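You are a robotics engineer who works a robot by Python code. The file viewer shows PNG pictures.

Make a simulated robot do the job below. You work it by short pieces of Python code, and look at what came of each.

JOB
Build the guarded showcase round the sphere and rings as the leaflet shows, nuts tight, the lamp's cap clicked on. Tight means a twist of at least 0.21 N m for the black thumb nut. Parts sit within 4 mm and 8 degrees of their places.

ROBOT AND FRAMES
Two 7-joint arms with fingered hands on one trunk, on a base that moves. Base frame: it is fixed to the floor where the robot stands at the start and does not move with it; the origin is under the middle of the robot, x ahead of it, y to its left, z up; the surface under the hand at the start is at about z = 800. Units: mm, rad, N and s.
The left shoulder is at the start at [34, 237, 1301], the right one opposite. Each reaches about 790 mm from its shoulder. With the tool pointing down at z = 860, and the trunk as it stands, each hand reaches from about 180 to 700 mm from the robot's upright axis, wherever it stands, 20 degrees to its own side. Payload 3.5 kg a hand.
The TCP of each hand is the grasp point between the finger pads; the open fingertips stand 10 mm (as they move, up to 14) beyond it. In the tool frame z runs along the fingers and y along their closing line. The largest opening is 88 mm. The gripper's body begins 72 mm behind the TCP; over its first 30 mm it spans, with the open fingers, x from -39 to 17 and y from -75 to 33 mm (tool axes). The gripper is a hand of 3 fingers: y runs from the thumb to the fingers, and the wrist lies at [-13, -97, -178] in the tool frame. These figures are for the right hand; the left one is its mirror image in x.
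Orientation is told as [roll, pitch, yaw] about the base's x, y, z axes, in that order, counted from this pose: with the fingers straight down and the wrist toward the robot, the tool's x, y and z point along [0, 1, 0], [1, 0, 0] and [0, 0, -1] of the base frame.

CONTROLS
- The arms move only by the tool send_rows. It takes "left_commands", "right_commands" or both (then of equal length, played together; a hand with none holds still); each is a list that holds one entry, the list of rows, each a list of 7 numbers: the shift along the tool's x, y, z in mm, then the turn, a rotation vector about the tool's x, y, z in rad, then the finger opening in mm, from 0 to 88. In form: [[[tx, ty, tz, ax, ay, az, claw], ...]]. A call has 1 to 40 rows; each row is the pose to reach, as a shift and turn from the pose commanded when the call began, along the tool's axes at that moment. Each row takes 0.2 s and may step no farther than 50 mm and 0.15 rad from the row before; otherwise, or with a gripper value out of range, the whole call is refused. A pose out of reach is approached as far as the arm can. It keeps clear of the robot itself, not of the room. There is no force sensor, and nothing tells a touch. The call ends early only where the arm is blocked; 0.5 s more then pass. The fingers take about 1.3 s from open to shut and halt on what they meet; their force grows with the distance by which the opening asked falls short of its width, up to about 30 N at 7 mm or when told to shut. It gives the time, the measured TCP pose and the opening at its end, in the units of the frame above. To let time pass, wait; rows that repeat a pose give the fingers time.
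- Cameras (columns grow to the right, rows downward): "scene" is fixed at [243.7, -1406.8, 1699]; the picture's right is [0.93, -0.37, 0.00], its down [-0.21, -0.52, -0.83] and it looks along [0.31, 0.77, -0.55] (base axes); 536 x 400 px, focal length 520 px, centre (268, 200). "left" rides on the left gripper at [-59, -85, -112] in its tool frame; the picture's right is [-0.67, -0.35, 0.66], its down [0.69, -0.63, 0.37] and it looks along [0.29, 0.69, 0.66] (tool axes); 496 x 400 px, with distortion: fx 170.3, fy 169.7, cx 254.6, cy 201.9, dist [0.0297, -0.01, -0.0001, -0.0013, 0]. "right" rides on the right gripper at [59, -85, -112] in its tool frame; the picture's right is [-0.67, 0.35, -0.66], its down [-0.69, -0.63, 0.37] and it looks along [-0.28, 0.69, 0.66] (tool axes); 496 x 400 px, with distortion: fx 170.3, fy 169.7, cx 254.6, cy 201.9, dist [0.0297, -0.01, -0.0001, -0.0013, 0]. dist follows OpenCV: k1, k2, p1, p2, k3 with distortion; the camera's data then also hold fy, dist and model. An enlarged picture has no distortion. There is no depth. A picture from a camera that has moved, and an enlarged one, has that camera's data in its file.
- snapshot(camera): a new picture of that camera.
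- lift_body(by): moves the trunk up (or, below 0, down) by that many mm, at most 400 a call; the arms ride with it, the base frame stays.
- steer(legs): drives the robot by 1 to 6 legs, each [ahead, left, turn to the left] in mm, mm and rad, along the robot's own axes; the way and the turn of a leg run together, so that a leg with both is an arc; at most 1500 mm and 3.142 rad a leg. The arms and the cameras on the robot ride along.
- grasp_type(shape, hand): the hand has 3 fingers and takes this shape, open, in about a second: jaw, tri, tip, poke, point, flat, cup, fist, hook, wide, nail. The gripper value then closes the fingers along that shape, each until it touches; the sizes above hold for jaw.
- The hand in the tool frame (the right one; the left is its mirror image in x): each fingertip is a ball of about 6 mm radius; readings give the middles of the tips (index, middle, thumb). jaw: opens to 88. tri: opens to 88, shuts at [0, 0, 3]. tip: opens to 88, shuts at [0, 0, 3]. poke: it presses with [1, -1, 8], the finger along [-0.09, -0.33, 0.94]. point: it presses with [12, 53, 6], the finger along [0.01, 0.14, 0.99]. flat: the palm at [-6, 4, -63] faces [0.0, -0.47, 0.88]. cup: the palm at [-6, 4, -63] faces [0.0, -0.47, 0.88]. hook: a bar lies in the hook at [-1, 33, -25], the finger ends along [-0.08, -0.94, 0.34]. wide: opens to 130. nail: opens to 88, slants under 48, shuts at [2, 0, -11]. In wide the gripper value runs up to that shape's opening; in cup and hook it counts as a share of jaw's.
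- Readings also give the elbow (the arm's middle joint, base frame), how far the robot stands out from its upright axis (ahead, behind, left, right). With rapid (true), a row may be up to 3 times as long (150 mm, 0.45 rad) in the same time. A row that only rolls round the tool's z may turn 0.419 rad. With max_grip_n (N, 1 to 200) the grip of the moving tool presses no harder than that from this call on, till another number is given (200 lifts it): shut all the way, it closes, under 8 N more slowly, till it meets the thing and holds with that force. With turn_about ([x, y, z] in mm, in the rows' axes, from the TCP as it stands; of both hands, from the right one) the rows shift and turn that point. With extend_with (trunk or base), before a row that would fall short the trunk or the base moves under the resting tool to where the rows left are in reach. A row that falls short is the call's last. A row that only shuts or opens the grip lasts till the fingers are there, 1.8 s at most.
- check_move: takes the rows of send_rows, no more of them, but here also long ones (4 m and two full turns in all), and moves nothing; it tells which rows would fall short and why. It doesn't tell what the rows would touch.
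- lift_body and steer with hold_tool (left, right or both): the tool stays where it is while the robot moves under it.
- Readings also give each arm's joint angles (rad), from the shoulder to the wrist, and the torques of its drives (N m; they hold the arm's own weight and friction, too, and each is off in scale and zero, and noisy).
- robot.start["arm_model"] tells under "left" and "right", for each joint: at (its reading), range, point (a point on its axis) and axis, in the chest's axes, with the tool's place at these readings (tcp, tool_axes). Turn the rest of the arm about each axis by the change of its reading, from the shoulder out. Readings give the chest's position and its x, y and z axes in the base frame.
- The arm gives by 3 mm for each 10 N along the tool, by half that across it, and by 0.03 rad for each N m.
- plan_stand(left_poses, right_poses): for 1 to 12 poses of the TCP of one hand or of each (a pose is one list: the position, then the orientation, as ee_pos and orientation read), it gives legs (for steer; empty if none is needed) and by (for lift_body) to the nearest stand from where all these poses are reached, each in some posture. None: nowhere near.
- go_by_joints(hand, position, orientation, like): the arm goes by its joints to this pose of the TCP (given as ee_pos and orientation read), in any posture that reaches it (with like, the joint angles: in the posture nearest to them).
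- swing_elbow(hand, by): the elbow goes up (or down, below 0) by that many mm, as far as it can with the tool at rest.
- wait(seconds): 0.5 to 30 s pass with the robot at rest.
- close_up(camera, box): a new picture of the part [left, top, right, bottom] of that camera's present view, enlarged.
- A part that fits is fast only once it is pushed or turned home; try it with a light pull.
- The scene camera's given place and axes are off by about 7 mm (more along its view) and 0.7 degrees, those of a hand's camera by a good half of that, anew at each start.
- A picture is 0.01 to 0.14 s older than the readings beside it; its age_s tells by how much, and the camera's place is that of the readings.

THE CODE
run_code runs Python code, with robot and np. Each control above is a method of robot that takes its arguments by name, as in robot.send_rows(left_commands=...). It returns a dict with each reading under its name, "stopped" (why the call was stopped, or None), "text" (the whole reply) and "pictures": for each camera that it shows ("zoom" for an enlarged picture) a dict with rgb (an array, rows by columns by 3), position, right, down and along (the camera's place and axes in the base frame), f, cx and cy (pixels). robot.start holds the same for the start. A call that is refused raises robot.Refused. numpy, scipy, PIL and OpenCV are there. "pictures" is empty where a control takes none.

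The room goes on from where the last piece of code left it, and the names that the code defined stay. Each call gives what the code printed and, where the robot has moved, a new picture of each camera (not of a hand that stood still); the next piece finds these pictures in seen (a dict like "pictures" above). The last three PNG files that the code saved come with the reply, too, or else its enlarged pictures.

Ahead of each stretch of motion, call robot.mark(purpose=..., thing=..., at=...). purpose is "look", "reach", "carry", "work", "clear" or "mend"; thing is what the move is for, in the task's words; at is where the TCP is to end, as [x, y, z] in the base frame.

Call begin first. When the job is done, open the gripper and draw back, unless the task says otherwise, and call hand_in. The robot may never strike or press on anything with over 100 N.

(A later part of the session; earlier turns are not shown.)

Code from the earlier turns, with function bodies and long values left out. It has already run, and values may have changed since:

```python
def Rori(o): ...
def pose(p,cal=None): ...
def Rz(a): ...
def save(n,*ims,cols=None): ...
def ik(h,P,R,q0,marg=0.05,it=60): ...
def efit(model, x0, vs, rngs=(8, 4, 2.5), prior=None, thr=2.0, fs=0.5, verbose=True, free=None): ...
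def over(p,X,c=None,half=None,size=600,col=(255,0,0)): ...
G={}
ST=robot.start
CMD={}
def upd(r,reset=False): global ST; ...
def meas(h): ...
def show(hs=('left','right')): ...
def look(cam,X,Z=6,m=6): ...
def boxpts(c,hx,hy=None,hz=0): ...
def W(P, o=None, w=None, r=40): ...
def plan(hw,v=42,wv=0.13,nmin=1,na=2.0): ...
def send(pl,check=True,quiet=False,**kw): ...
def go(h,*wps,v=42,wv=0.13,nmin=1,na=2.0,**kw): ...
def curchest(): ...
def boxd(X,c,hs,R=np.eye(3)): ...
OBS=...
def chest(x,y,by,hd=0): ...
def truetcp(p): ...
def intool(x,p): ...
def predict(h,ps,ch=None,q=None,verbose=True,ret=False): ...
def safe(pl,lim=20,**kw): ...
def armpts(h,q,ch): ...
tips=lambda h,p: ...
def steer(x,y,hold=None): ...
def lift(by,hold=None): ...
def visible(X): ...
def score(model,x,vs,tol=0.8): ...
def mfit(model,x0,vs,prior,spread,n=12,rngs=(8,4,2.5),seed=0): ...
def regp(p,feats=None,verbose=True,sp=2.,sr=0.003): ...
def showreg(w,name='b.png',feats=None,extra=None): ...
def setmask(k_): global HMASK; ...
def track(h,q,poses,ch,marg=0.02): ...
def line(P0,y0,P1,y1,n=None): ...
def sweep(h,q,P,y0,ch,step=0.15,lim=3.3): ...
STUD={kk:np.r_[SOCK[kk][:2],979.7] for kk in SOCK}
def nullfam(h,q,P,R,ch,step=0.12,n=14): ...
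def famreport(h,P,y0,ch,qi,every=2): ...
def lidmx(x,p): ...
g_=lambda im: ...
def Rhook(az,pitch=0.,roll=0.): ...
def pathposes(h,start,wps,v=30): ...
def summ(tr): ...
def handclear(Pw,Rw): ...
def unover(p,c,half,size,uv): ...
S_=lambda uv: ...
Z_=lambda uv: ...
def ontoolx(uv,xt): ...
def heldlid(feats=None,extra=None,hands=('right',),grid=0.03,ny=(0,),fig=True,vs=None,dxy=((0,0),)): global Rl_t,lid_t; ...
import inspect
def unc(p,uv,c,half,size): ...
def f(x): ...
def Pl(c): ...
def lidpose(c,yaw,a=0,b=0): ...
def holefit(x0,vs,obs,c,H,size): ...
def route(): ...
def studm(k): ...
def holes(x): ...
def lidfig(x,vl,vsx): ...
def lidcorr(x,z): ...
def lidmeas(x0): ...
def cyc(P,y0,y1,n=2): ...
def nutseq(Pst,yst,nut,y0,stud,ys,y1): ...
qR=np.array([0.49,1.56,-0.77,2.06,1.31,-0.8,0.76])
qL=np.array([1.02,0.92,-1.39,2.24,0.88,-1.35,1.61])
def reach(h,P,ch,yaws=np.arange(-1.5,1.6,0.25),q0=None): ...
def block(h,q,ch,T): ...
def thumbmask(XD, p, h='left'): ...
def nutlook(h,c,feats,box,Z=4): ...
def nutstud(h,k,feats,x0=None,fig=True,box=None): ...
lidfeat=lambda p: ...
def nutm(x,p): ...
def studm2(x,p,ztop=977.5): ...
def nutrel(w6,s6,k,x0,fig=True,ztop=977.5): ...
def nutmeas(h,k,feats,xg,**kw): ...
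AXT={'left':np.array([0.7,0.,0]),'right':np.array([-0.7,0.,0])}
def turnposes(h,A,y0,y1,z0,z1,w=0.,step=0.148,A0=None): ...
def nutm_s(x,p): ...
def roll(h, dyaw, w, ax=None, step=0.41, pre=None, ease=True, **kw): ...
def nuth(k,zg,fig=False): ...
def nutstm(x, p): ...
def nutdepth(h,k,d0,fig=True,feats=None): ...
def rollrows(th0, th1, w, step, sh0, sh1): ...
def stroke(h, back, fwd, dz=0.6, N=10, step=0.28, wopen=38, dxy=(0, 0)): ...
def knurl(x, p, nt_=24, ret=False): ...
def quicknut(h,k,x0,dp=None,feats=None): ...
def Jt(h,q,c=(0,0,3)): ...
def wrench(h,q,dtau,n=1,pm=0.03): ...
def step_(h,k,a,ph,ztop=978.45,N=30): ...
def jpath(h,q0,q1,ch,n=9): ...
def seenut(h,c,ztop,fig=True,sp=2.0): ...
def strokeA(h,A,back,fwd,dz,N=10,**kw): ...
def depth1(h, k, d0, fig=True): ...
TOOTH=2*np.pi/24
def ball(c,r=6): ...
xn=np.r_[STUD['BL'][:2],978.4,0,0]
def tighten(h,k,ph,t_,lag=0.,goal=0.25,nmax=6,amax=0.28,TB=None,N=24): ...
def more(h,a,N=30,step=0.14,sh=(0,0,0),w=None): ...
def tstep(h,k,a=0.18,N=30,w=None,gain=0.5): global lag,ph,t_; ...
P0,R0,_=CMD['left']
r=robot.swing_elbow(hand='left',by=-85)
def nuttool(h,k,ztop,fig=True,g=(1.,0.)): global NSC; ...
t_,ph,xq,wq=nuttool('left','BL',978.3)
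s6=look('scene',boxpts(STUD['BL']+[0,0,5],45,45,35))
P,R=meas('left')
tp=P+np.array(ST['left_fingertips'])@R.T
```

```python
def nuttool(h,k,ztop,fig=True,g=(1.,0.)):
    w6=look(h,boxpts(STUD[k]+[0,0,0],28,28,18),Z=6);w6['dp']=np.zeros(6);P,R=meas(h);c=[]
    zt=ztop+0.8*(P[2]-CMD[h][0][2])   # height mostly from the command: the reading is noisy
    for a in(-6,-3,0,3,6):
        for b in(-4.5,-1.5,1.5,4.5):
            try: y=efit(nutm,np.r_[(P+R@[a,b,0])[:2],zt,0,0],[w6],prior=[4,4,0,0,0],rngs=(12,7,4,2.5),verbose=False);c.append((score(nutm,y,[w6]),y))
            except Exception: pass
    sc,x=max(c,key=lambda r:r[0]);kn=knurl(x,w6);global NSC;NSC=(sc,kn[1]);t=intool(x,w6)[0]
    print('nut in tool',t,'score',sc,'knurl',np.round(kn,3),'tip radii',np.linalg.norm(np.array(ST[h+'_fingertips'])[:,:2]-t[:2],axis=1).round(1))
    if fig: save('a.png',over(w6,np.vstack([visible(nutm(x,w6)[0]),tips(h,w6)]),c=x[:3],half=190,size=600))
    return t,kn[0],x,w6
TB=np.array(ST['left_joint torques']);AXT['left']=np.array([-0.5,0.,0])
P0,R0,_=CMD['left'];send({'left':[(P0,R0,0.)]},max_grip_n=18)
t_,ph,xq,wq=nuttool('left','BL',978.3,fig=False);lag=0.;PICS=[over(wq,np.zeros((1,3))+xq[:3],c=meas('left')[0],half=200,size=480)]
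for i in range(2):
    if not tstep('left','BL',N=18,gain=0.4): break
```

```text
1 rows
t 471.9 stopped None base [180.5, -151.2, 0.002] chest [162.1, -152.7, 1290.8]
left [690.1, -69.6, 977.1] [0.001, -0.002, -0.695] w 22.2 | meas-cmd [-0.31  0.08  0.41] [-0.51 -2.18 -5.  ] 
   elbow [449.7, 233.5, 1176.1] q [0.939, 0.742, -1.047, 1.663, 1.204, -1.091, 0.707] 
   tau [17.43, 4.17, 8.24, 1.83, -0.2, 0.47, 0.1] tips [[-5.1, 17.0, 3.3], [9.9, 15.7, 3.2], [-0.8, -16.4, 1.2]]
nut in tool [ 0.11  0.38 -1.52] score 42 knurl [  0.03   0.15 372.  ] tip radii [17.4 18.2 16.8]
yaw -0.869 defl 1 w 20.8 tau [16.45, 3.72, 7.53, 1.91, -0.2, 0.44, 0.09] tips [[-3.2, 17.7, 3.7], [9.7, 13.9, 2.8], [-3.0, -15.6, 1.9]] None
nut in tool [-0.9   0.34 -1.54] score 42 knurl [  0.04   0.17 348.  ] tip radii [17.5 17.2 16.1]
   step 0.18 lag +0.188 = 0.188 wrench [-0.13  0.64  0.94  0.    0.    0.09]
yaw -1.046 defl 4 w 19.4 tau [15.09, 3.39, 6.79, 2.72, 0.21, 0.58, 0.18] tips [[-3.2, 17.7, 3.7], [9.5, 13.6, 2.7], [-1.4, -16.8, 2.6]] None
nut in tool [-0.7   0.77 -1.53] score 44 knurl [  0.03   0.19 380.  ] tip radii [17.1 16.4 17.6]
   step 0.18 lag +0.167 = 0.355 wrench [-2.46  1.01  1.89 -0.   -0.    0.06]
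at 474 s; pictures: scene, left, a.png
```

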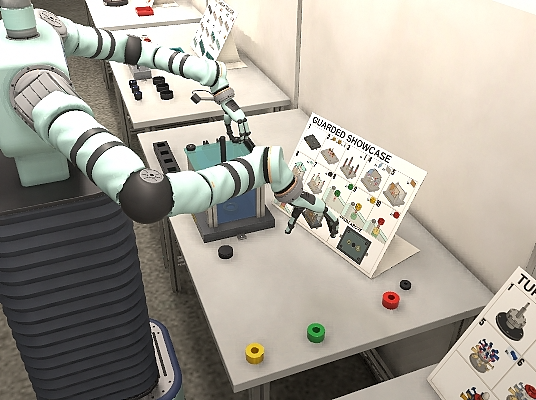

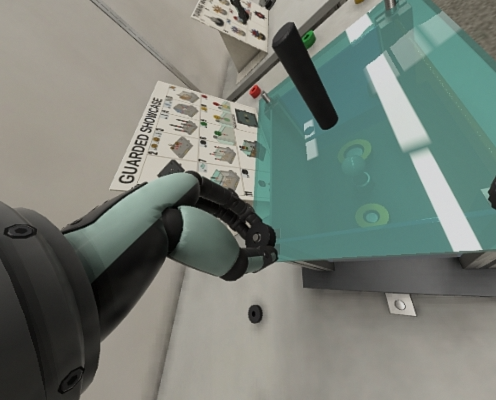

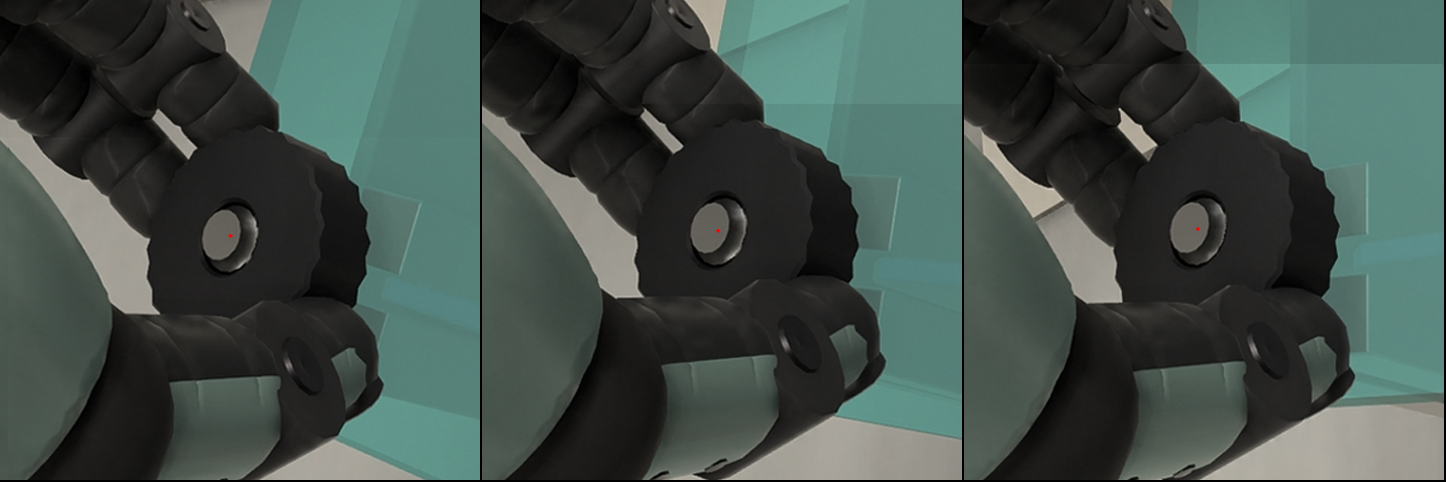

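```python
def tstep(h,k,a=0.18,N=30,w=None,gain=0.5,dz=0):
    global ph,t_,lag
    e=t_[0]-AXT[h][0];more(h,a,N=N,sh=(gain*e if abs(e)>0.7 else 0,0,dz),w=w);t_,p1,xq,wq=nuttool(h,k,978.3,fig=False)
    dl=((p1-ph)+a+0.045)%TOOTH-0.045;lag+=dl;ph=p1;P,R=meas(h)
    PICS.append(over(wq,np.zeros((1,3))+xq[:3],c=P,half=200,size=480));save('a.png',*PICS[-4:])
    print('   step %.2f nut %.3f lag %.3f'%(a,a-dl,lag),'wrench',wrench(h,ST[h+'_joint angles'],np.array(ST[h+'_joint torques'])-TB)[0])
    tp=np.array(ST[h+'_fingertips']);return NSC[0]>30 and abs(t_[0]-AXT[h][0])<2.8 and np.linalg.norm(tp[:,:2]-t_[:2],axis=1).mean()>15.8
if tstep('left','BL',a=0.14,N=22,dz=-0.7): tstep('left','BL',a=0.14,N=26)
```

```text
yaw -1.179 defl 11 w 19.4 tau [19.88, 2.61, 8.71, 2.45, 0.1, 1.22, -0.02] tips [[-6.0, 15.6, 2.5], [9.5, 13.6, 2.7], [-1.5, -15.8, 1.5]] None
nut in tool [ 1.18  1.29 -0.97] score 39 knurl [  0.02   0.14 344.  ] tip radii [16.  14.9 17.3]
   step 0.14 nut 0.010 lag 0.485 wrench [ 0.49  4.26 -2.17 -0.   -0.    0.27]
yaw -1.32 defl 10 w 18.4 tau [19.79, 2.46, 7.98, 2.69, 0.19, 1.01, -0.11] tips [[-8.1, 16.8, 3.0], [9.5, 13.6, 2.7], [-3.6, -15.8, 1.9]] None
nut in tool [ 1.71  3.66 -1.22] score 35 knurl [ -0.03   0.17 330.  ] tip radii [16.4 12.6 20.2]
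   step 0.14 nut 0.043 lag 0.582 wrench [ 0.47  3.97 -1.48  0.   -0.    0.38]
at 475 s; pictures: scene, left, a.png
```

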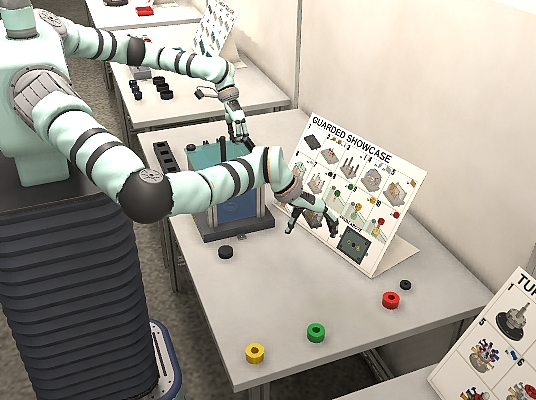

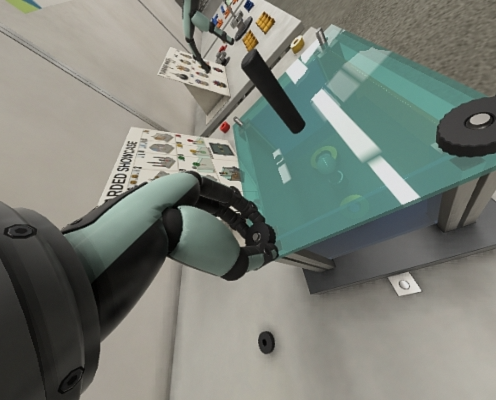

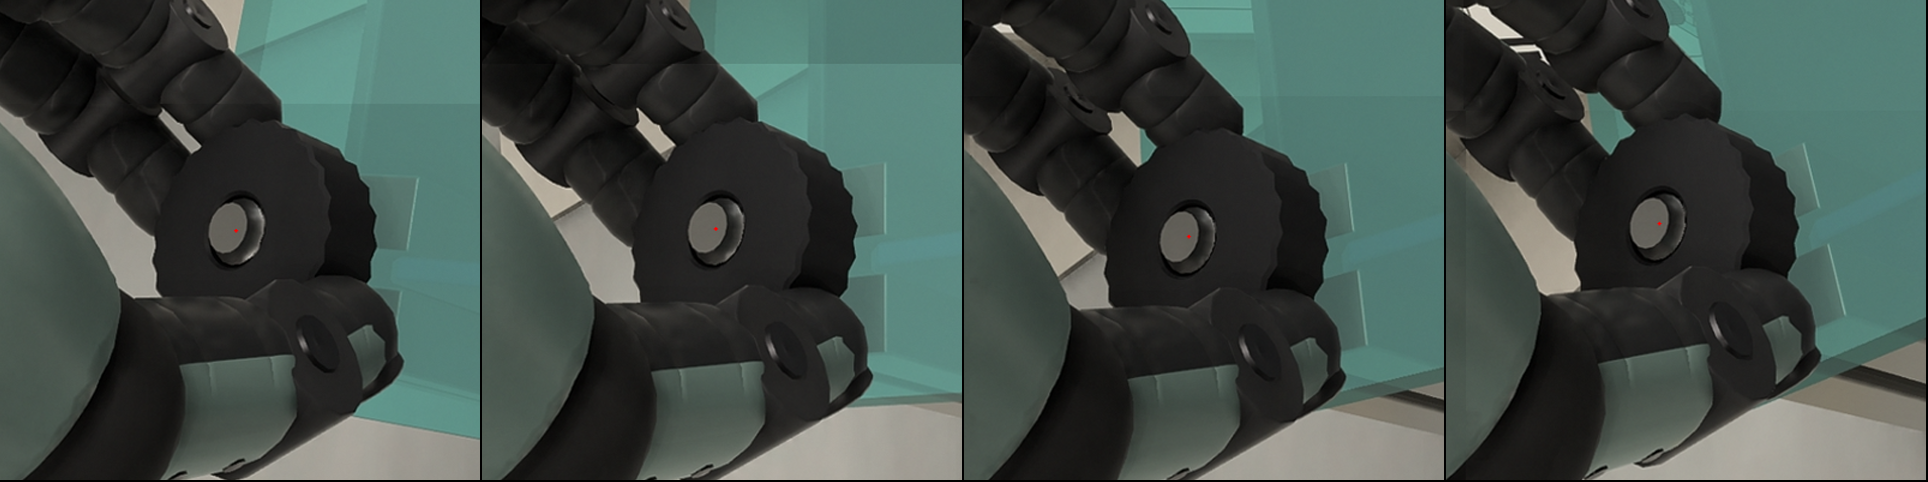

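```python
TL=np.array(ST['left_joint torques']);qL_=ST['left_joint angles'];yl=ST['left_orientation'][2]
robot.mark(purpose='clear',thing='thumb nut',at=[690,-60,1020])
P0,R0,_=CMD['left'];send({'left':[(P0,R0,40.)]});T1=np.array(ST['left_joint torques'])
t_,p1,xq,wq=nuttool('left','BL',978.3);print('phase',ph,p1,'yaw',yl,ST['left_orientation'][2])
print(wrench('left',qL_,TL-T1),wrench('left',qL_,np.array([19.88,2.61,8.71,2.45,0.1,1.22,-0.02])-T1)[0])
```

```text
1 rows
t 476.4 stopped None base [180.6, -151.3, 0.002] chest [161.2, -153.3, 1291.7]
left [691.0, -69.1, 977.8] [-0.001, 0.004, -1.328] w 40.2 | meas-cmd [-0.36  0.54  0.41] [3.64 1.93 2.  ] 
   elbow [462.6, 216.2, 1185.4] q [0.997, 0.693, -1.012, 1.391, 1.855, -1.136, -0.333] 
   tau [17.76, 4.47, 7.49, 1.63, 0.11, 0.52, 0.19] tips [[-5.8, 26.1, 2.8], [8.5, 26.2, 2.9], [0.3, -27.1, 1.5]]
nut in tool [ 0.1   1.37 -0.83] score 56 knurl [ -0.02   0.17 607.  ] tip radii [25.4 26.2 28.5]
phase -0.026582988733799443 -0.018281611909725517 yaw -1.32 -1.328
(array([ 1.55,  4.21, -0.16,  0.  ,  0.  ,  0.38]), array([0.61, 0.98, 1.18, 0.03, 0.03, 0.07])) [ 2.56  4.6  -0.61  0.    0.    0.24]
at 476 s; pictures: scene, left, a.png
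```

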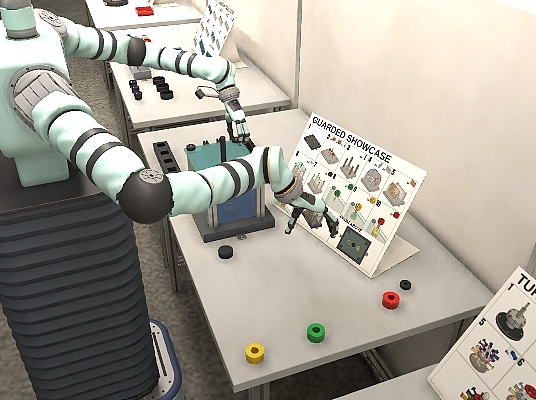

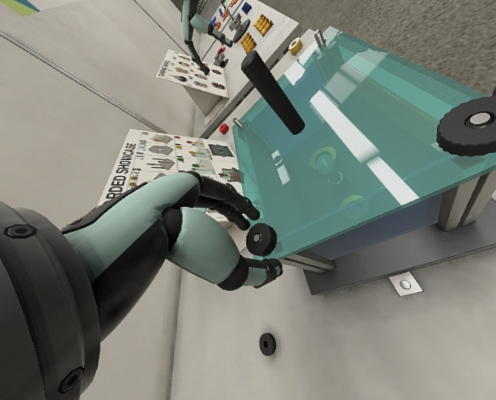

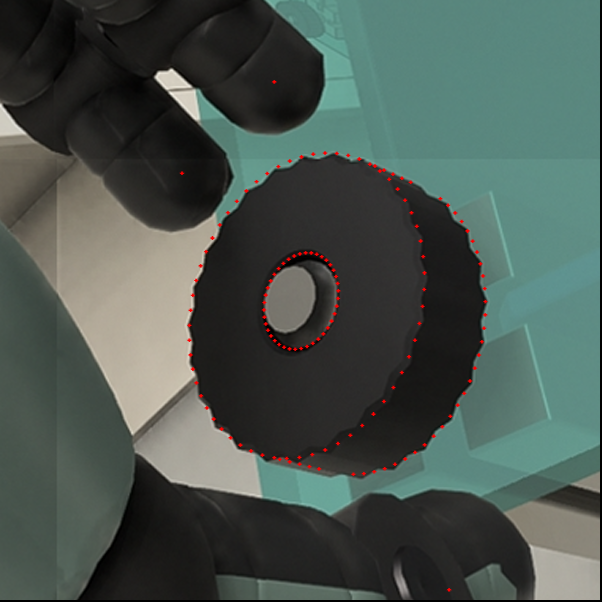

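```python
OBS['nutBL']=([690.3,-70.3,973],[14,14,7],np.eye(3))
c_=chest(241,-401,-100);print(c_[0])
for h,k,y0,qi in [('left','FR',-0.8,qL),('left','BR',-0.8,qL),('right','FR',1.0,qR),('right','BR',1.0,qR)]:
    print(h,k);famreport(h,np.r_[STUD[k][:2],980],y0,c_,qi,every=2)
```

```text
[ 242.5  -401.   1188.93]
left FR
no ik
left BR
   elbow [ 520.  -52. 1384.] q [ 2.29  0.95 -2.52  2.13  0.36 -0.18  1.9 ] range 0.00 [(-0.8, 'lim2'), (-0.8, 'lim2')]
   elbow [ 520.  -52. 1384.] q [ 2.29  0.95 -2.52  2.13  0.36 -0.18  1.9 ] range 0.00 [(-0.8, 'lim2'), (-0.8, 'lim2')]
   elbow [ 519.  -47. 1381.] q [ 2.27  0.97 -2.49  2.13  0.5  -0.19  1.76] range 0.00 [(-0.8, 'lim2'), (-0.8, 'lim2')]
   elbow [ 518.  -29. 1368.] q [ 2.21  1.02 -2.41  2.13  0.81 -0.25  1.42] range 1.35 [(0.55, 'lim6'), (-0.8, 'lim2')]
   elbow [ 516.   -4. 1344.] q [ 2.1   1.11 -2.25  2.13  1.09 -0.36  1.13] range 1.50 [(0.55, 'lim6'), (-0.95, 'lim2')]
   elbow [ 512.   26. 1305.] q [ 1.89  1.2  -1.98  2.14  1.27 -0.55  0.96] range 2.55 [(0.55, 'lim6'), (-2.0, 'lim4')]
   elbow [ 507.   48. 1260.] q [ 1.63  1.24 -1.66  2.15  1.37 -0.74  0.87] range 2.85 [(0.55, 'lim6'), (-2.3, 'lim4')]
   elbow [ 502.   61. 1212.] q [ 1.36  1.23 -1.33  2.15  1.43 -0.94  0.82] range 3.00 [(0.55, 'lim6'), (-2.45, 'lim4')]
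   elbow [ 496.   63. 1158.] q [ 1.11  1.15 -1.01  2.14  1.48 -1.17  0.79] range 2.85 [(0.4, 'lim6'), (-2.45, 'lim4')]
   elbow [ 488.   51. 1096.] q [ 0.89  1.01 -0.71  2.13  1.51 -1.43  0.77] range 3.00 [(0.4, 'lim6'), (-2.6, 'lim4')]
   elbow [ 478.   19. 1032.] q [ 0.73  0.79 -0.46  2.12  1.54 -1.73  0.76] range 2.85 [(0.4, 'lim6'), (-2.45, 'lim4')]
   elbow [468. -36. 977.] q [ 0.63  0.53 -0.25  2.11  1.56 -2.06  0.75] range 0.00 [(-0.8, 'obs'), (-0.8, 'obs')]
   elbow [ 458. -108.  942.] q [ 0.59  0.25 -0.07  2.11  1.58 -2.4   0.75] range 0.00 [(-0.8, 'obs'), (-0.8, 'obs')]
   elbow [ 450. -185.  932.] q [ 0.59 -0.03  0.1   2.11  1.6  -2.75  0.76] range 0.00 [(-0.8, 'obs'), (-0.8, 'lim5')]
   elbow [ 449. -197.  933.] q [ 0.6  -0.07  0.13  2.11  1.62 -2.81  0.77] range 0.00 [(-0.8, 'obs'), (-0.8, 'lim5')]
right FR
   elbow [ 462. -473. 1417.] q [ 2.66  0.09 -2.2   2.06  0.27 -0.38  2.88] range 3.15 [(4.15, 'end'), (1.0, 'lim6')]
   elbow [ 488. -495. 1409.] q [ 2.56  0.16 -2.13  2.06  0.56 -0.43  2.53] range 3.60 [(4.15, 'end'), (0.55, 'lim0')]
   elbow [ 520. -523. 1391.] q [ 2.43  0.24 -2.04  2.07  0.83 -0.54  2.2 ] range 4.95 [(4.15, 'end'), (-0.8, 'lim6')]
   elbow [ 558. -559. 1354.] q [ 2.23  0.32 -1.89  2.07  1.05 -0.73  1.93] range 4.35 [(4.15, 'end'), (-0.2, 'lim6')]
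   elbow [ 589. -595. 1294.] q [ 1.98  0.38 -1.7   2.08  1.18 -0.99  1.74] range 3.00 [(2.95, 'lim4'), (-0.05, 'lim6')]
   elbow [ 603. -619. 1217.] q [ 1.71  0.39 -1.48  2.08  1.26 -1.28  1.61] range 3.00 [(3.1, 'lim4'), (0.1, 'lim6')]
   elbow [ 596. -627. 1134.] q [ 1.43  0.33 -1.26  2.07  1.29 -1.58  1.5 ] range 3.15 [(3.25, 'lim4'), (0.1, 'lim6')]
   elbow [ 565. -617. 1053.] q [ 1.16  0.2  -1.06  2.07  1.3  -1.88  1.4 ] range 3.00 [(3.25, 'lim4'), (0.25, 'lim6')]
   elbow [ 510. -586.  985.] q [ 0.91  0.02 -0.89  2.06  1.25 -2.16  1.27] range 2.70 [(3.25, 'lim4'), (0.55, 'lim5')]
   elbow [ 441. -539.  946.] q [ 0.66 -0.2  -0.76  2.04  1.13 -2.37  1.08] range 0.00 [(1.0, 'col'), (1.0, 'col')]
   elbow [ 397. -507.  938.] q [ 0.52 -0.35 -0.71  2.04  1.   -2.43  0.91] range 0.00 [(1.0, 'lim1'), (1.0, 'lim1')]
   elbow [ 398. -508.  938.] q [ 0.52 -0.35 -0.71  2.04  1.   -2.43  0.91] range 0.00 [(1.0, 'lim1'), (1.0, 'lim1')]
   elbow [ 398. -508.  938.] q [ 0.52 -0.35 -0.71  2.04  1.   -2.43  0.91] range 0.00 [(1.0, 'lim1'), (1.0, 'lim1')]
   elbow [ 398. -508.  938.] q [ 0.52 -0.35 -0.71  2.04  1.   -2.43  0.91] range 0.00 [(1.0, 'lim1'), (1.0, 'lim1')]
   elbow [ 398. -508.  938.] q [ 0.52 -0.35 -0.71  2.04  1.   -2.43  0.91] range 0.00 [(1.0, 'lim1'), (1.0, 'lim1')]
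right BR
   elbow [ 497. -470. 1378.] q [ 2.52  0.02 -2.51  1.62  1.61  0.25  1.14] range 0.00 [(1.0, 'lim2'), (1.0, 'lim2')]
   elbow [ 496. -469. 1378.] q [ 2.52  0.02 -2.51  1.62  1.61  0.25  1.14] range 0.00 [(1.0, 'lim2'), (1.0, 'lim2')]
   elbow [ 525. -506. 1373.] q [ 2.41  0.15 -2.36  1.62  1.57  0.04  1.13] range 0.00 [(1.0, 'lim2'), (1.0, 'lim2')]
   elbow [ 561. -559. 1347.] q [ 2.23  0.31 -2.13  1.63  1.53 -0.26  1.09] range 3.30 [(2.35, 'lim4'), (-0.95, 'lim4')]
   elbow [ 588. -602. 1299.] q [ 2.01  0.41 -1.86  1.64  1.5  -0.57  1.05] range 3.45 [(2.5, 'lim4'), (-0.95, 'lim6')]
   elbow [ 602. -631. 1238.] q [ 1.77  0.45 -1.58  1.64  1.46 -0.87  1.  ] range 3.30 [(2.65, 'ik'), (-0.65, 'lim6')]
   elbow [ 602. -643. 1170.] q [ 1.53  0.41 -1.29  1.64  1.42 -1.16  0.95] range 3.15 [(2.65, 'ik'), (-0.5, 'lim6')]
   elbow [ 586. -634. 1100.] q [ 1.3   0.31 -1.02  1.63  1.35 -1.45  0.89] range 3.00 [(2.65, 'ik'), (-0.35, 'lim6')]
   elbow [ 556. -605. 1039.] q [ 1.1   0.13 -0.76  1.62  1.26 -1.73  0.81] range 2.85 [(2.65, 'ik'), (-0.2, 'lim1')]
   elbow [ 513. -557.  997.] q [ 0.94 -0.09 -0.52  1.61  1.12 -1.96  0.68] range 2.40 [(2.65, 'ik'), (0.25, 'lim1')]
   elbow [ 467. -502.  983.] q [ 0.82 -0.34 -0.3   1.61  0.92 -2.1   0.48] range 0.00 [(1.0, 'lim1'), (1.0, 'lim1')]
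   elbow [ 466. -501.  983.] q [ 0.82 -0.35 -0.3   1.61  0.91 -2.1   0.48] range 0.00 [(1.0, 'lim1'), (1.0, 'lim1')]
   elbow [ 466. -501.  983.] q [ 0.82 -0.35 -0.3   1.61  0.91 -2.1   0.48] range 0.00 [(1.0, 'lim1'), (1.0, 'lim1')]
   elbow [ 466. -501.  983.] q [ 0.82 -0.35 -0.3   1.61  0.91 -2.1   0.48] range 0.00 [(1.0, 'lim1'), (1.0, 'lim1')]
   elbow [ 466. -501.  983.] q [ 0.82 -0.35 -0.3   1.61  0.91 -2.1   0.48] range 0.00 [(1.0, 'lim1'), (1.0, 'lim1')]
at 476 s; pictures: none, as the robot has not moved
```

```python
c,Rc=c_
def clear_(h,q,ch):
    X,rr,e=armpts(h,q,ch);return {k:(round(float((boxd(X,*o)-rr).min())),int((boxd(X,*o)-rr).argmin())) for k,o in OBS.items() if (boxd(X,*o)-rr).min()<45}
for y_ in(-0.7,-0.5,-0.3,0.1,0.3):
    Pt=np.r_[G['nut3'][:2],811];q1,ok=ik('left',Rc.T@(Pt-c),Rc.T@Rori([0,0,y_]),[1.0,0.7,-1.0,1.1,0.8,-0.8,1.0]);print('L',y_,ok)
    for qq in nullfam('left',q1,Pt,Rori([0,0,y_]),c_)[10:19:3]: print('    ',armpts('left',qq,c_)[2].round(),qq,clear_('left',qq,c_))
for y_ in(-0.4,-0.1):
    Pt=np.r_[G['nut4'][:2],811];q1,ok=ik('right',Rc.T@(Pt-c),Rc.T@Rori([0,0,y_]),[1.0,0.5,-1.0,0.8,0.8,-0.8,1.0]);print('R',y_,ok,handclear(Pt,Rori([0,0,y_])))
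    for qq in nullfam('right',q1,Pt,Rori([0,0,y_]),c_)[10:19:3]: print('    ',armpts('right',qq,c_)[2].round(),qq,clear_('right',qq,c_))
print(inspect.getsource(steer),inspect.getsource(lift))
```

```text
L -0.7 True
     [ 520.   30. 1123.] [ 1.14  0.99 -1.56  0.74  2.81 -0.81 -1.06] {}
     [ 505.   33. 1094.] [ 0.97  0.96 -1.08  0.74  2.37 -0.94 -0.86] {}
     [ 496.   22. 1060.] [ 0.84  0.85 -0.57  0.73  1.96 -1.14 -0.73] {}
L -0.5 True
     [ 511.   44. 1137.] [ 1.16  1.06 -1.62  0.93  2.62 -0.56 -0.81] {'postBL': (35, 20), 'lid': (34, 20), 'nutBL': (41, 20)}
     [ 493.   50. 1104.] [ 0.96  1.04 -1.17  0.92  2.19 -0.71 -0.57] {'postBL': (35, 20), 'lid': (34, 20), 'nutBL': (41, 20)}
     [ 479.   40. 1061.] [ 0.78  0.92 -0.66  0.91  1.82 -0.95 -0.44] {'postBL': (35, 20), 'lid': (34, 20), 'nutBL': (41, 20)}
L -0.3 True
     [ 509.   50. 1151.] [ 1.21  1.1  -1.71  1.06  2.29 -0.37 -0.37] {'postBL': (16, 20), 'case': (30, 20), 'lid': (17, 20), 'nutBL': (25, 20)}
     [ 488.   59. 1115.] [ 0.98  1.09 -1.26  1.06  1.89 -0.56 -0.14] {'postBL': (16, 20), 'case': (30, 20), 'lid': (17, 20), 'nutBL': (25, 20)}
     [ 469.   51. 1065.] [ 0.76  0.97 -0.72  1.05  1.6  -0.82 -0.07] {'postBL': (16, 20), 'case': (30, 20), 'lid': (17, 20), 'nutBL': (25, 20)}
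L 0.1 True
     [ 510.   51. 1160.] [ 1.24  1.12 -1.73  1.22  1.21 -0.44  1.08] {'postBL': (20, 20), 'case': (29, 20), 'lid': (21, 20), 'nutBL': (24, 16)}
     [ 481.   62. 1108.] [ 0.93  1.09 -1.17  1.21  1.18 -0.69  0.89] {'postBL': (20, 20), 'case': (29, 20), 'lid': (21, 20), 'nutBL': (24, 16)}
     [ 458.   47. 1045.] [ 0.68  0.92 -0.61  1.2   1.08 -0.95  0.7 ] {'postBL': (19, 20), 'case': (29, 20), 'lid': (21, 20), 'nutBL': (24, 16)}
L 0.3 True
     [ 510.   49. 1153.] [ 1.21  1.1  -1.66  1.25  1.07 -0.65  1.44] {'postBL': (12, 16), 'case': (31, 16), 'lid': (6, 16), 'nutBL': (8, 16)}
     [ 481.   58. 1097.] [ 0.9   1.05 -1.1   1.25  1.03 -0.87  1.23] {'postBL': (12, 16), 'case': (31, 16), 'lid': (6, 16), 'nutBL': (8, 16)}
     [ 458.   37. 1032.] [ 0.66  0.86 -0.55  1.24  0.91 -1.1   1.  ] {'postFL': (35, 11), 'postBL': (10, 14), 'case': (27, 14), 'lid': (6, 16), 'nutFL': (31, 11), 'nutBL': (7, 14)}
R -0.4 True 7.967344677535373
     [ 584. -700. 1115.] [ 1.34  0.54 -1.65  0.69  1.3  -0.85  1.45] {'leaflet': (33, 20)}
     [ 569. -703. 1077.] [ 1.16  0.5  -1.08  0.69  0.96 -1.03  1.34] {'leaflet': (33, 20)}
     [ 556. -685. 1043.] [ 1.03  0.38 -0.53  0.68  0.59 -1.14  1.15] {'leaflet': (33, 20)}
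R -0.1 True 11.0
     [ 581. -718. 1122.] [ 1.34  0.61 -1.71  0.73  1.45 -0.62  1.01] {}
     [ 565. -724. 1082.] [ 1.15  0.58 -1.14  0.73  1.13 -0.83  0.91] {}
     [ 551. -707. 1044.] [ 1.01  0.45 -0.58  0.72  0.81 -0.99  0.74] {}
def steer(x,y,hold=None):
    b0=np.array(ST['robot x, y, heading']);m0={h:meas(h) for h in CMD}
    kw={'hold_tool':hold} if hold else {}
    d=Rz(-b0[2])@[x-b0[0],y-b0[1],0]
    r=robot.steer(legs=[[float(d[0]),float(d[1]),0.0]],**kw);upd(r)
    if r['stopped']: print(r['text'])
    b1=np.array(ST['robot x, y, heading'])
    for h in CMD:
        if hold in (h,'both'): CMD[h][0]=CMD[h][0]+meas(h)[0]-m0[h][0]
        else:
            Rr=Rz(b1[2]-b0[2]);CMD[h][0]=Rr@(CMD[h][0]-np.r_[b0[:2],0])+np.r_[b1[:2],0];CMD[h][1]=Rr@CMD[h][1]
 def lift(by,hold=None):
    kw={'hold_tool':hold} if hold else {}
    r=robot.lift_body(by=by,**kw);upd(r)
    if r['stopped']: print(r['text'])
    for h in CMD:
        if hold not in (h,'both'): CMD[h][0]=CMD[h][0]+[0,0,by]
at 476 s; pictures: none, as the robot has not moved
```

```python
P0,R0,_=CMD['left'];robot.mark(purpose='reach',thing='thumb nut',at=[834.9,6.7,811])
pl=plan({'left':[W(P0+[0,0,30],R0,42,15),W([765,25,1025],-0.5,42)]},v=35,wv=0.14);safe(pl,lim=10)
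steer(241,-401,hold='both');show()
```

```text
left end elbow [ 456.47  253.56 1228.37] q [ 1.07  0.87 -1.06  1.44  1.43 -1.03  0.59] bad [] column 201 
   near: {}
8 rows
t 478.6 stopped None base [180.5, -151.2, 0.002] chest [161.2, -153.1, 1291.7]
left [764.6, 22.5, 1024.6] [0.002, 0.002, -0.498] w 41.7 | meas-cmd [-0.4 -2.5 -0.4] [2.71 0.8  2.  ] 
   elbow [453.7, 255.4, 1225.3] q [1.065, 0.871, -1.042, 1.456, 1.412, -1.049, 0.606] 
   tau [18.25, 5.2, 8.05, 0.83, -0.13, 0.44, 0.07] tips [[-4.5, 27.2, 2.2], [9.2, 27.0, 3.8], [0.3, -27.1, 1.5]]
t 484.3 stopped None base [238.7, -402.1, 0.011] chest [219.4, -400.3, 1292.7]
left [760.7, 30.4, 1023.8] [0.002, 0.002, -0.491] w 41.7 | meas-cmd [-0.4 -2.5 -0.4] [2.71 0.81 9.  ] 
   elbow [397.1, 107.7, 1257.1] q [0.73, 1.326, -0.829, 1.389, 1.974, -0.922, -0.188] 
   tau [13.94, 9.8, 8.08, 0.29, 0.05, 0.41, 0.1] tips [[-4.5, 27.2, 2.2], [9.2, 27.0, 3.8], [0.3, -27.1, 1.5]]
right [691.0, -573.7, 990.5] [-0.003, 0.003, -0.394] w 85.4 | meas-cmd [ 0.1 -0.6  0.3] [-1.61  3.93  6.  ] 
   elbow [472.0, -808.9, 1146.1] q [0.754, 0.782, -0.937, 2.033, 1.127, -2.103, 2.244] 
   tau [10.7, 3.92, 5.11, 2.43, -0.41, -0.17, 0.0] tips [[5.6, 49.6, 1.8], [-9.4, 50.2, 3.3], [-0.3, -49.4, 1.7]]
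at 484 s; pictures: scene, right, left
```

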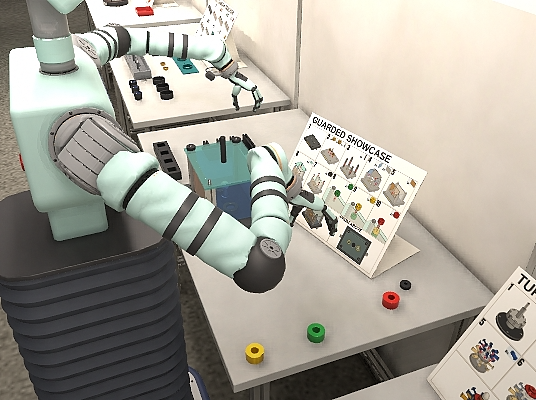

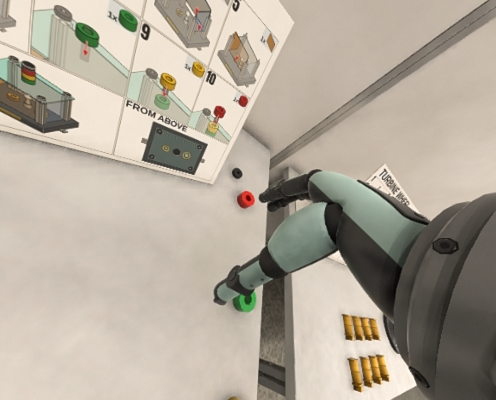

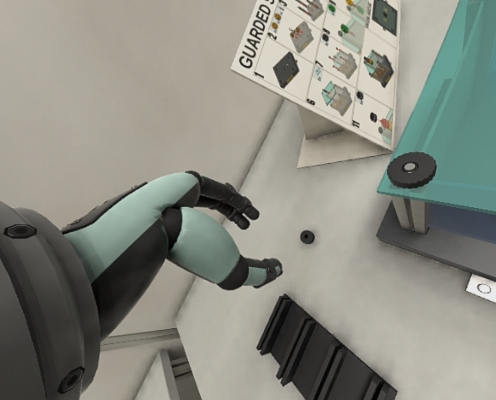

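```python
for h in CMD: CMD[h][1]=Rz(0.008)@CMD[h][1]
lift(-100);show()
setmask('open');w=look('left',np.vstack([boxpts(G['nut3'],40,40,20),boxpts([650,-60,900],80,20,90)]),Z=4);regp(w,['plate','BL','nut3',lidfeat]);print(truetcp(w)[0]);showreg(w,feats=['plate','BL','nut3',lidfeat])
```

```text
t 486.0 stopped None base [238.7, -402.0, 0.011] chest [240.8, -399.5, 1192.2]
left [759.7, 31.5, 925.2] [0.0, 0.002, -0.493] w 41.7 | meas-cmd [-1.4 -1.4  1. ] [ 0.95  1.76 -1.  ] 
   elbow [393.7, 118.0, 1133.7] q [0.583, 1.335, -0.543, 1.497, 1.888, -1.019, -0.101] 
   tau [12.08, 10.16, 7.89, 0.49, -0.1, 0.48, 0.12] tips [[-4.5, 27.2, 2.2], [9.2, 27.0, 3.8], [0.3, -27.1, 1.5]]
right [691.8, -572.4, 891.0] [-0.001, 0.007, -0.394] w 85.4 | meas-cmd [0.9 0.7 0.8] [ 1.76  6.85 -2.  ] 
   elbow [427.6, -745.3, 943.3] q [0.482, 0.457, -0.51, 2.11, 0.937, -2.379, 1.955] 
   tau [8.59, 2.7, 3.29, 3.62, -0.33, -0.16, -0.04] tips [[5.6, 49.6, 1.8], [-9.4, 50.2, 3.3], [-0.3, -49.4, 1.7]]
regp left [-0.09  1.19  0.6  -0.26  2.59 -2.13] inliers 123
[759.35  32.45 925.53]
at 486 s; pictures: scene, right, left, b.png
```

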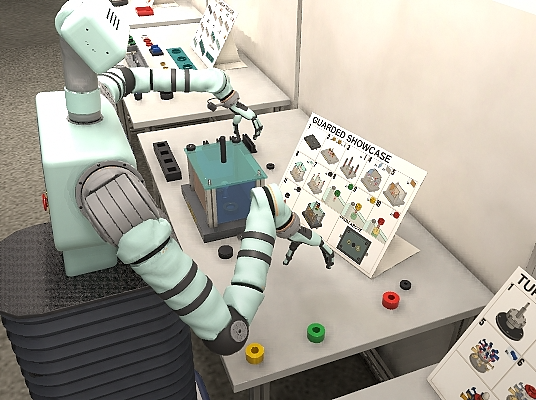

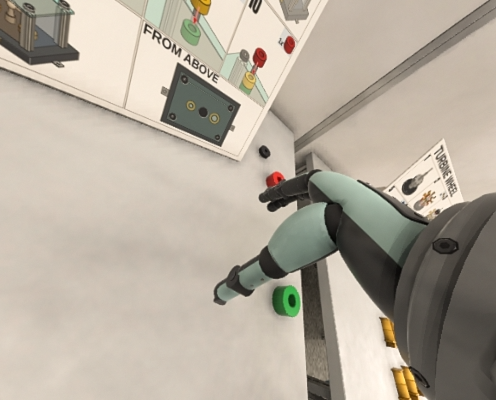

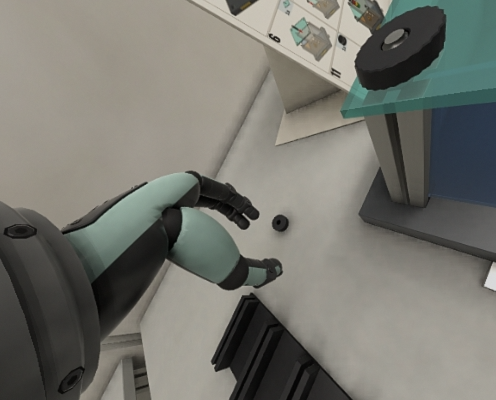

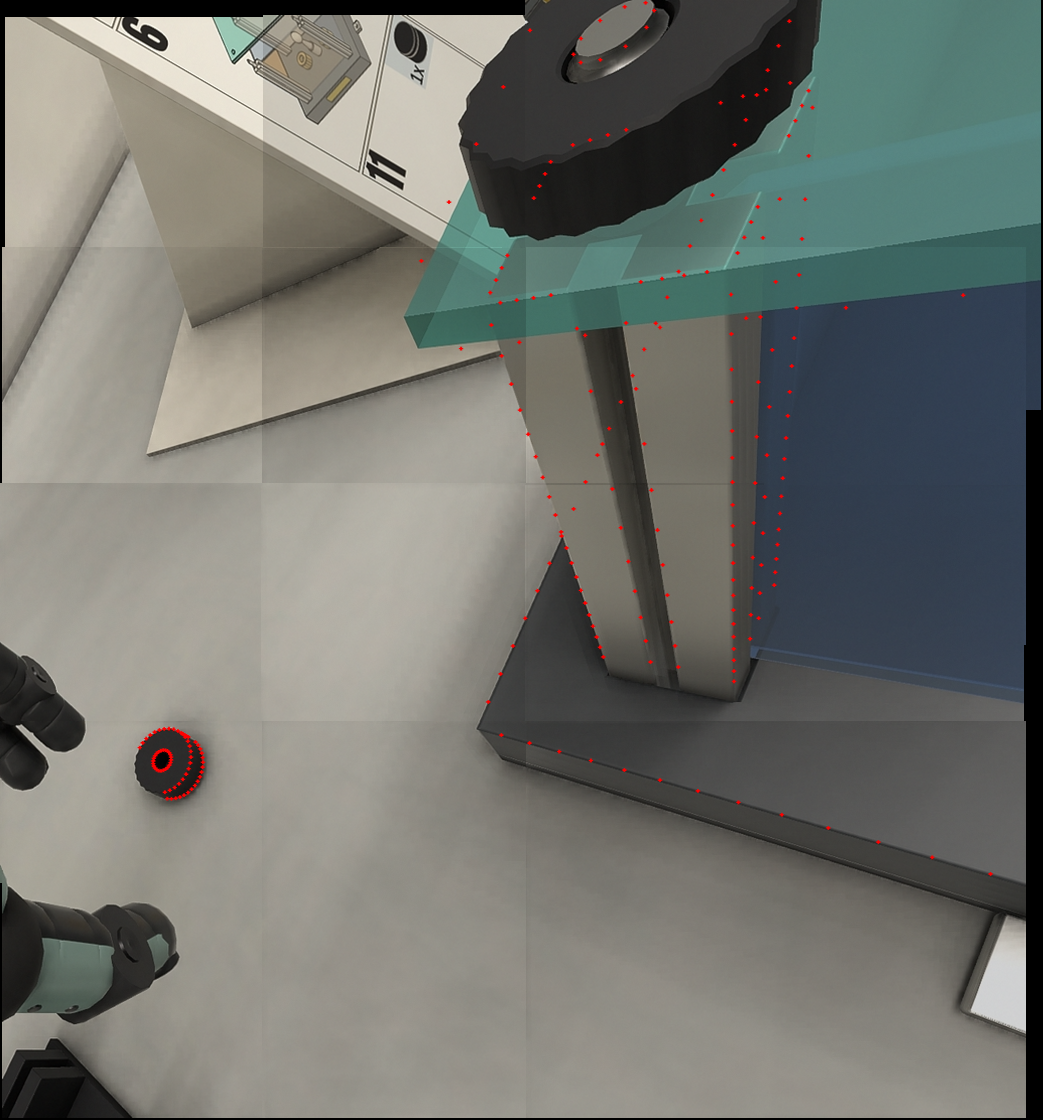

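```python
ch=curchest();c,Rc=ch;ql=np.array(ST['left_joint angles'])
Rn=Rori([0,0,-0.5]);Pn3=np.r_[G['nut3'][:2],810.8]+[0.3,-0.8,-0.3]
wps=[W(Pn3+[0,3,90],Rn,40,50),W(Pn3+[0,0,25],Rn,39)]
pl=plan({'left':wps},v=35);qe=predict('left',pl['left'])
Rs=Rori([0,0,0.35]);Ph_=STUD['BR']+[0,0,20.5]
def carry3(Pc): return [W(Pc+[0,0,30],Rn,0,10),W(Pc+[-15,-5,215],-0.4,0,80),W([735,-170,1030],0.0,0,80),W(Ph_+[12,15,14],0.3,0,20),W(Ph_,Rs,0)]
ps=line(Pn3+[0,0,25],-0.5,Pn3,-0.5)+pathposes('left',(Pn3,Rn),carry3(Pn3));tr=track('left',qe,ps,ch);print(summ(tr),tr[-1][6].round(),tr[-1][0])
predict('left',[(a,b,0) for a,b in ps],ch,qe);print(min(handclear(a,b) for a,b in ps[10:]))
t2=track('left',tr[-1][0],cyc(STUD['BR'],0.35,-2.4,7),ch);print(summ(t2),t2[-1][6].round(),t2[-1][0]);print(sweep('left',tr[-1][0],STUD['BR'],0.35,ch))
```

```text
left end elbow [ 475.1    45.83 1069.79] q [ 0.79  0.93 -0.63  0.97  1.79 -1.   -0.37] bad [] column 216 
   near: {'postBL': (34, 5, 'cam'), 'case': (47, 5, 'cam'), 'lid': (27, 5, 'cam'), 'nutBL': (32, 4, 'cam')}
ok 1 lim 0.33 obs 26 col 207 chest 195 jump 0.27 [ 555.   -6. 1182.] [ 1.37  0.9  -1.21  2.18  1.64 -2.19  2.61]
left end elbow [ 555.36   -6.44 1182.14] q [ 1.37  0.9  -1.21  2.18  1.64 -2.19  2.61] bad [] column 207 
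   near: {'postBL': (33, 2, 'cam'), 'case': (47, 0, 'cam'), 'lid': (26, 2, 'cam'), 'nutBL': (31, 2, 'cam')}
22.36376165808047
ok 1 lim 0.17 obs 36 col 227 chest 193 jump 0.18 [ 559.  -11. 1213.] [ 1.51  0.93 -1.43  2.18  1.54 -1.98  2.6 ]
[(np.float64(0.5), 'lim6'), (np.float64(-2.5), 'lim4')]
at 486 s; pictures: none, as the robot has not moved
```

```python
safe(pl,lim=15)
def seenut(h,c,ztop,fig=True,sp=2.0,model=None,zc=None):
    model=model or nutm
    w6=look(h,boxpts(np.r_[c[:2],ztop-4],32,32,14),Z=6);w6['dp']=np.zeros(6);P,R=meas(h);zt=ztop+0.6*(P[2]-CMD[h][0][2])
    x=mfit(model,np.r_[c[:2],zt,0,0],[w6],[4,4,0,0,0],np.array([sp,sp,0,0,0]),n=14,rngs=(12,7,4,2.5));xf=efit(model,x,[w6],prior=[4,4,4,0,0],rngs=(3,2),verbose=False)
    print('in tool',intool(x,w6)[0],'free depth',intool(xf,w6)[0])
    if fig: save('a.png',over(w6,np.vstack([visible(model(x,w6)[0]),tips(h,w6)]),c=x[:3],half=210,size=600))
    return x,w6
x,w6=seenut('left',G['nut3'],812.6);t=intool(x,w6)[0]
Pc=CMD['left'][0]+Rn@[t[0]+0.3,t[1]-0.3,0];Pc[2]=810.6
go('left',W(Pc,Rn,38),v=14)
x,w6=seenut('left',x,812.6)
```

```text
left end elbow [ 475.1    45.83 1069.79] q [ 0.79  0.93 -0.63  0.97  1.79 -1.   -0.37] bad [] column 216 
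   near: {'postBL': (34, 5, 'cam'), 'case': (47, 5, 'cam'), 'lid': (27, 5, 'cam'), 'nutBL': (32, 4, 'cam')}
6 rows
t 487.8 stopped None base [238.7, -402.0, 0.011] chest [241.9, -399.2, 1191.9]
left [837.2, 3.1, 834.2] [0.001, -0.002, -0.5] w 40.0 | meas-cmd [ 1.96 -2.76 -1.3 ] [-0.08 -2.23  0.  ] 
   elbow [469.6, 46.3, 1070.6] q [0.775, 0.944, -0.621, 1.007, 1.768, -0.995, -0.34] 
   tau [15.13, 9.02, 6.18, 1.9, -0.03, 0.58, 0.18] tips [[-5.2, 25.7, 3.4], [9.7, 24.8, 3.9], [0.0, -25.8, 1.9]]
fit [835.0961   6.7104 811.82     0.       0.    ] inl [(91, 140)] in1px 0.82 med 0.46
scores [70, 69, 68, 67, 66, 66, 66, 65, 61, 60, 60, 59, 17, 9]
in tool [ 2.14 -3.62 22.37] free depth [ 1.7  -4.13 21.44]
4 rows
t 489.7 stopped None base [238.7, -402.0, 0.011] chest [242.2, -399.6, 1191.6]
left [833.0, 6.5, 809.8] [0.003, -0.002, -0.5] w 38.3 | meas-cmd [ 0.04 -3.38 -0.8 ] [ 1.67 -3.19  0.  ] 
   elbow [475.8, 38.8, 1055.9] q [0.757, 0.899, -0.607, 0.935, 1.772, -0.963, -0.424] 
   tau [13.66, 7.52, 4.11, 1.16, -0.07, 0.09, 0.2] tips [[-5.2, 25.7, 3.4], [9.7, 24.8, 3.9], [0.2, -26.0, 2.8]]
fit [835.7976   6.3814 812.12     0.       0.    ] inl [(105, 140)] in1px 0.77 med 0.56
scores [73, 72, 71, 70, 70, 69, 65, 56, 18, 17, 17, 16, 15, 13]
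in tool [ 1.24  2.52 -2.31] free depth [ 0.63  1.78 -3.39]
at 490 s; pictures: scene, left, a.png
```

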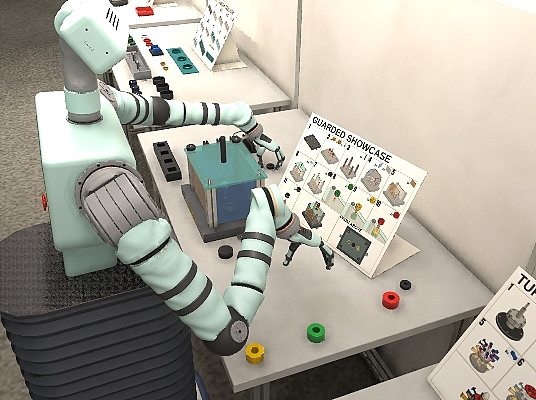

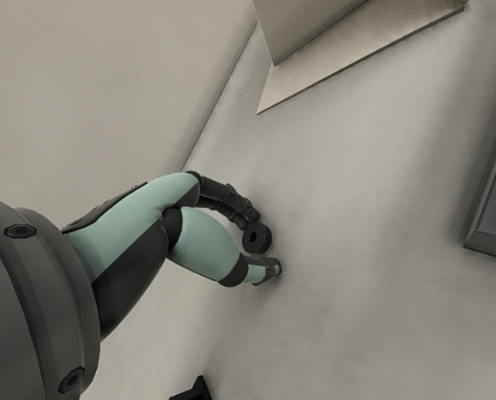

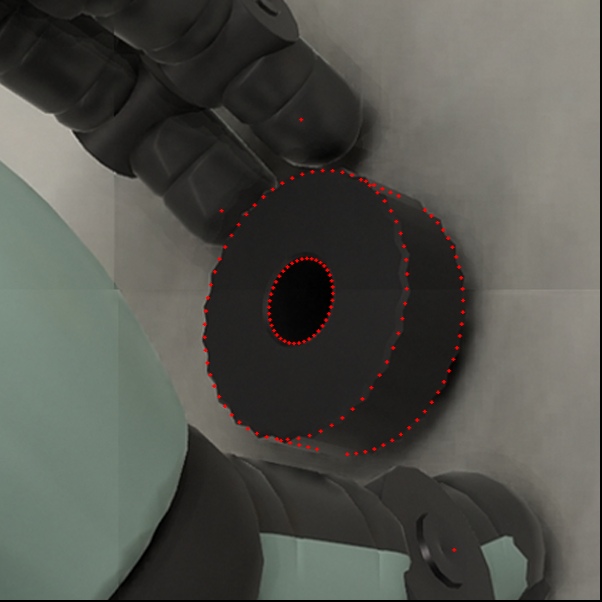

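```python
Pc=Pc+Rn@[1.2,1.2,-0.7]
send({'left':[(Pc,Rn,34.)]},quiet=True);send({'left':[(Pc,Rn,0.)]},max_grip_n=6)
x,w6=seenut('left',x,812.6);nt=intool(x,w6)[0]
assert abs(nt[0]-0.3)<2.0 and ST['left_width']>18
Ph_=STUD['BR']+[0,0,20.0]-Rs@nt
robot.mark(purpose='carry',thing='thumb nut',at=[float(v) for v in Ph_-[0,0,18]])
pl=plan({'left':carry3(Pc)},v=40,wv=0.14,na=3);safe(pl,lim=15,max_grip_n=6)
FBR=['plate','FR','BR',lidfeat,'cap']
w,w6,s6=nutstud('left','BR',FBR);showreg(w,feats=FBR)
P,R=meas('left');x,sx=nutrel(w6,s6,'BR',np.r_[P+R@nt,0,0])
```

```text
1 rows
t 491.7 stopped None base [238.7, -402.0, 0.011] chest [242.5, -399.8, 1192.7]
left [833.8, 6.3, 811.4] [0.001, -0.002, -0.5] w 20.7 | meas-cmd [-0.79 -4.06  0.1 ] [-0.08 -2.23  0.  ] 
   elbow [472.0, 38.5, 1058.5] q [0.759, 0.899, -0.607, 0.934, 1.772, -0.965, -0.424] 
   tau [15.39, 9.27, 5.4, 2.01, 0.08, 0.43, 0.13] tips [[-5.7, 15.6, 4.2], [9.4, 17.7, 3.5], [-0.5, -18.0, 2.2]]
fit [834.3065   7.0242 812.66     0.       0.    ] inl [(78, 140)] in1px 0.72 med 0.36
scores [57, 57, 57, 56, 56, 56, 56, 56, 56, 55, 54, 16, 15, 12]
in tool [ 0.88  0.1  -1.26] free depth [ 1.17  0.5  -0.76]
left end elbow [ 557.02   -7.09 1179.7 ] q [ 1.36  0.9  -1.21  2.19  1.64 -2.2   2.62] bad [] column 211 
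   near: {'postBL': (37, 1, 'cam'), 'case': (51, 0, 'cam'), 'lid': (30, 1, 'cam'), 'nutBL': (35, 1, 'cam')}
15 rows
t 495.2 stopped None base [238.7, -402.0, 0.011] chest [241.1, -399.8, 1191.9]
left [686.6, -276.2, 998.8] [0.002, -0.002, 0.351] w 19.4 | meas-cmd [ 0.13 -5.04  0.36] [ 2.57 -1.19  1.  ] 
   elbow [560.4, -14.1, 1182.7] q [1.384, 0.888, -1.22, 2.19, 1.658, -2.217, 2.648] 
   tau [15.29, 4.15, 7.67, -0.07, -0.34, -0.19, 0.13] tips [[-4.8, 14.5, 4.1], [9.0, 16.9, 3.9], [1.1, -17.1, 3.4]]
regp left [ 0.21  2.6  -0.1  -1.77  3.18 -5.64] inliers 129
fit [ 684.6526 -274.7584  999.5828   -0.0121    0.016 ] inl [(75, 140), (101, 140)] in1px 0.91 med 0.36
scores [151, 150, 150, 148, 148, 146, 138, 132, 66, 52]
fit [ 686.8986 -268.475 ] inl [(7, 28), (23, 28)] in1px 1.00 med 0.16
nut top [ 684.65 -274.76  999.58] tilt [-12.07  15.98] stud [ 686.9  -268.47] nut mouth - stud [-2.45 -6.43  7.39] in tool [ 0.19 -2.37 -1.22]
at 495 s; pictures: scene, left, b.png, a.png
```

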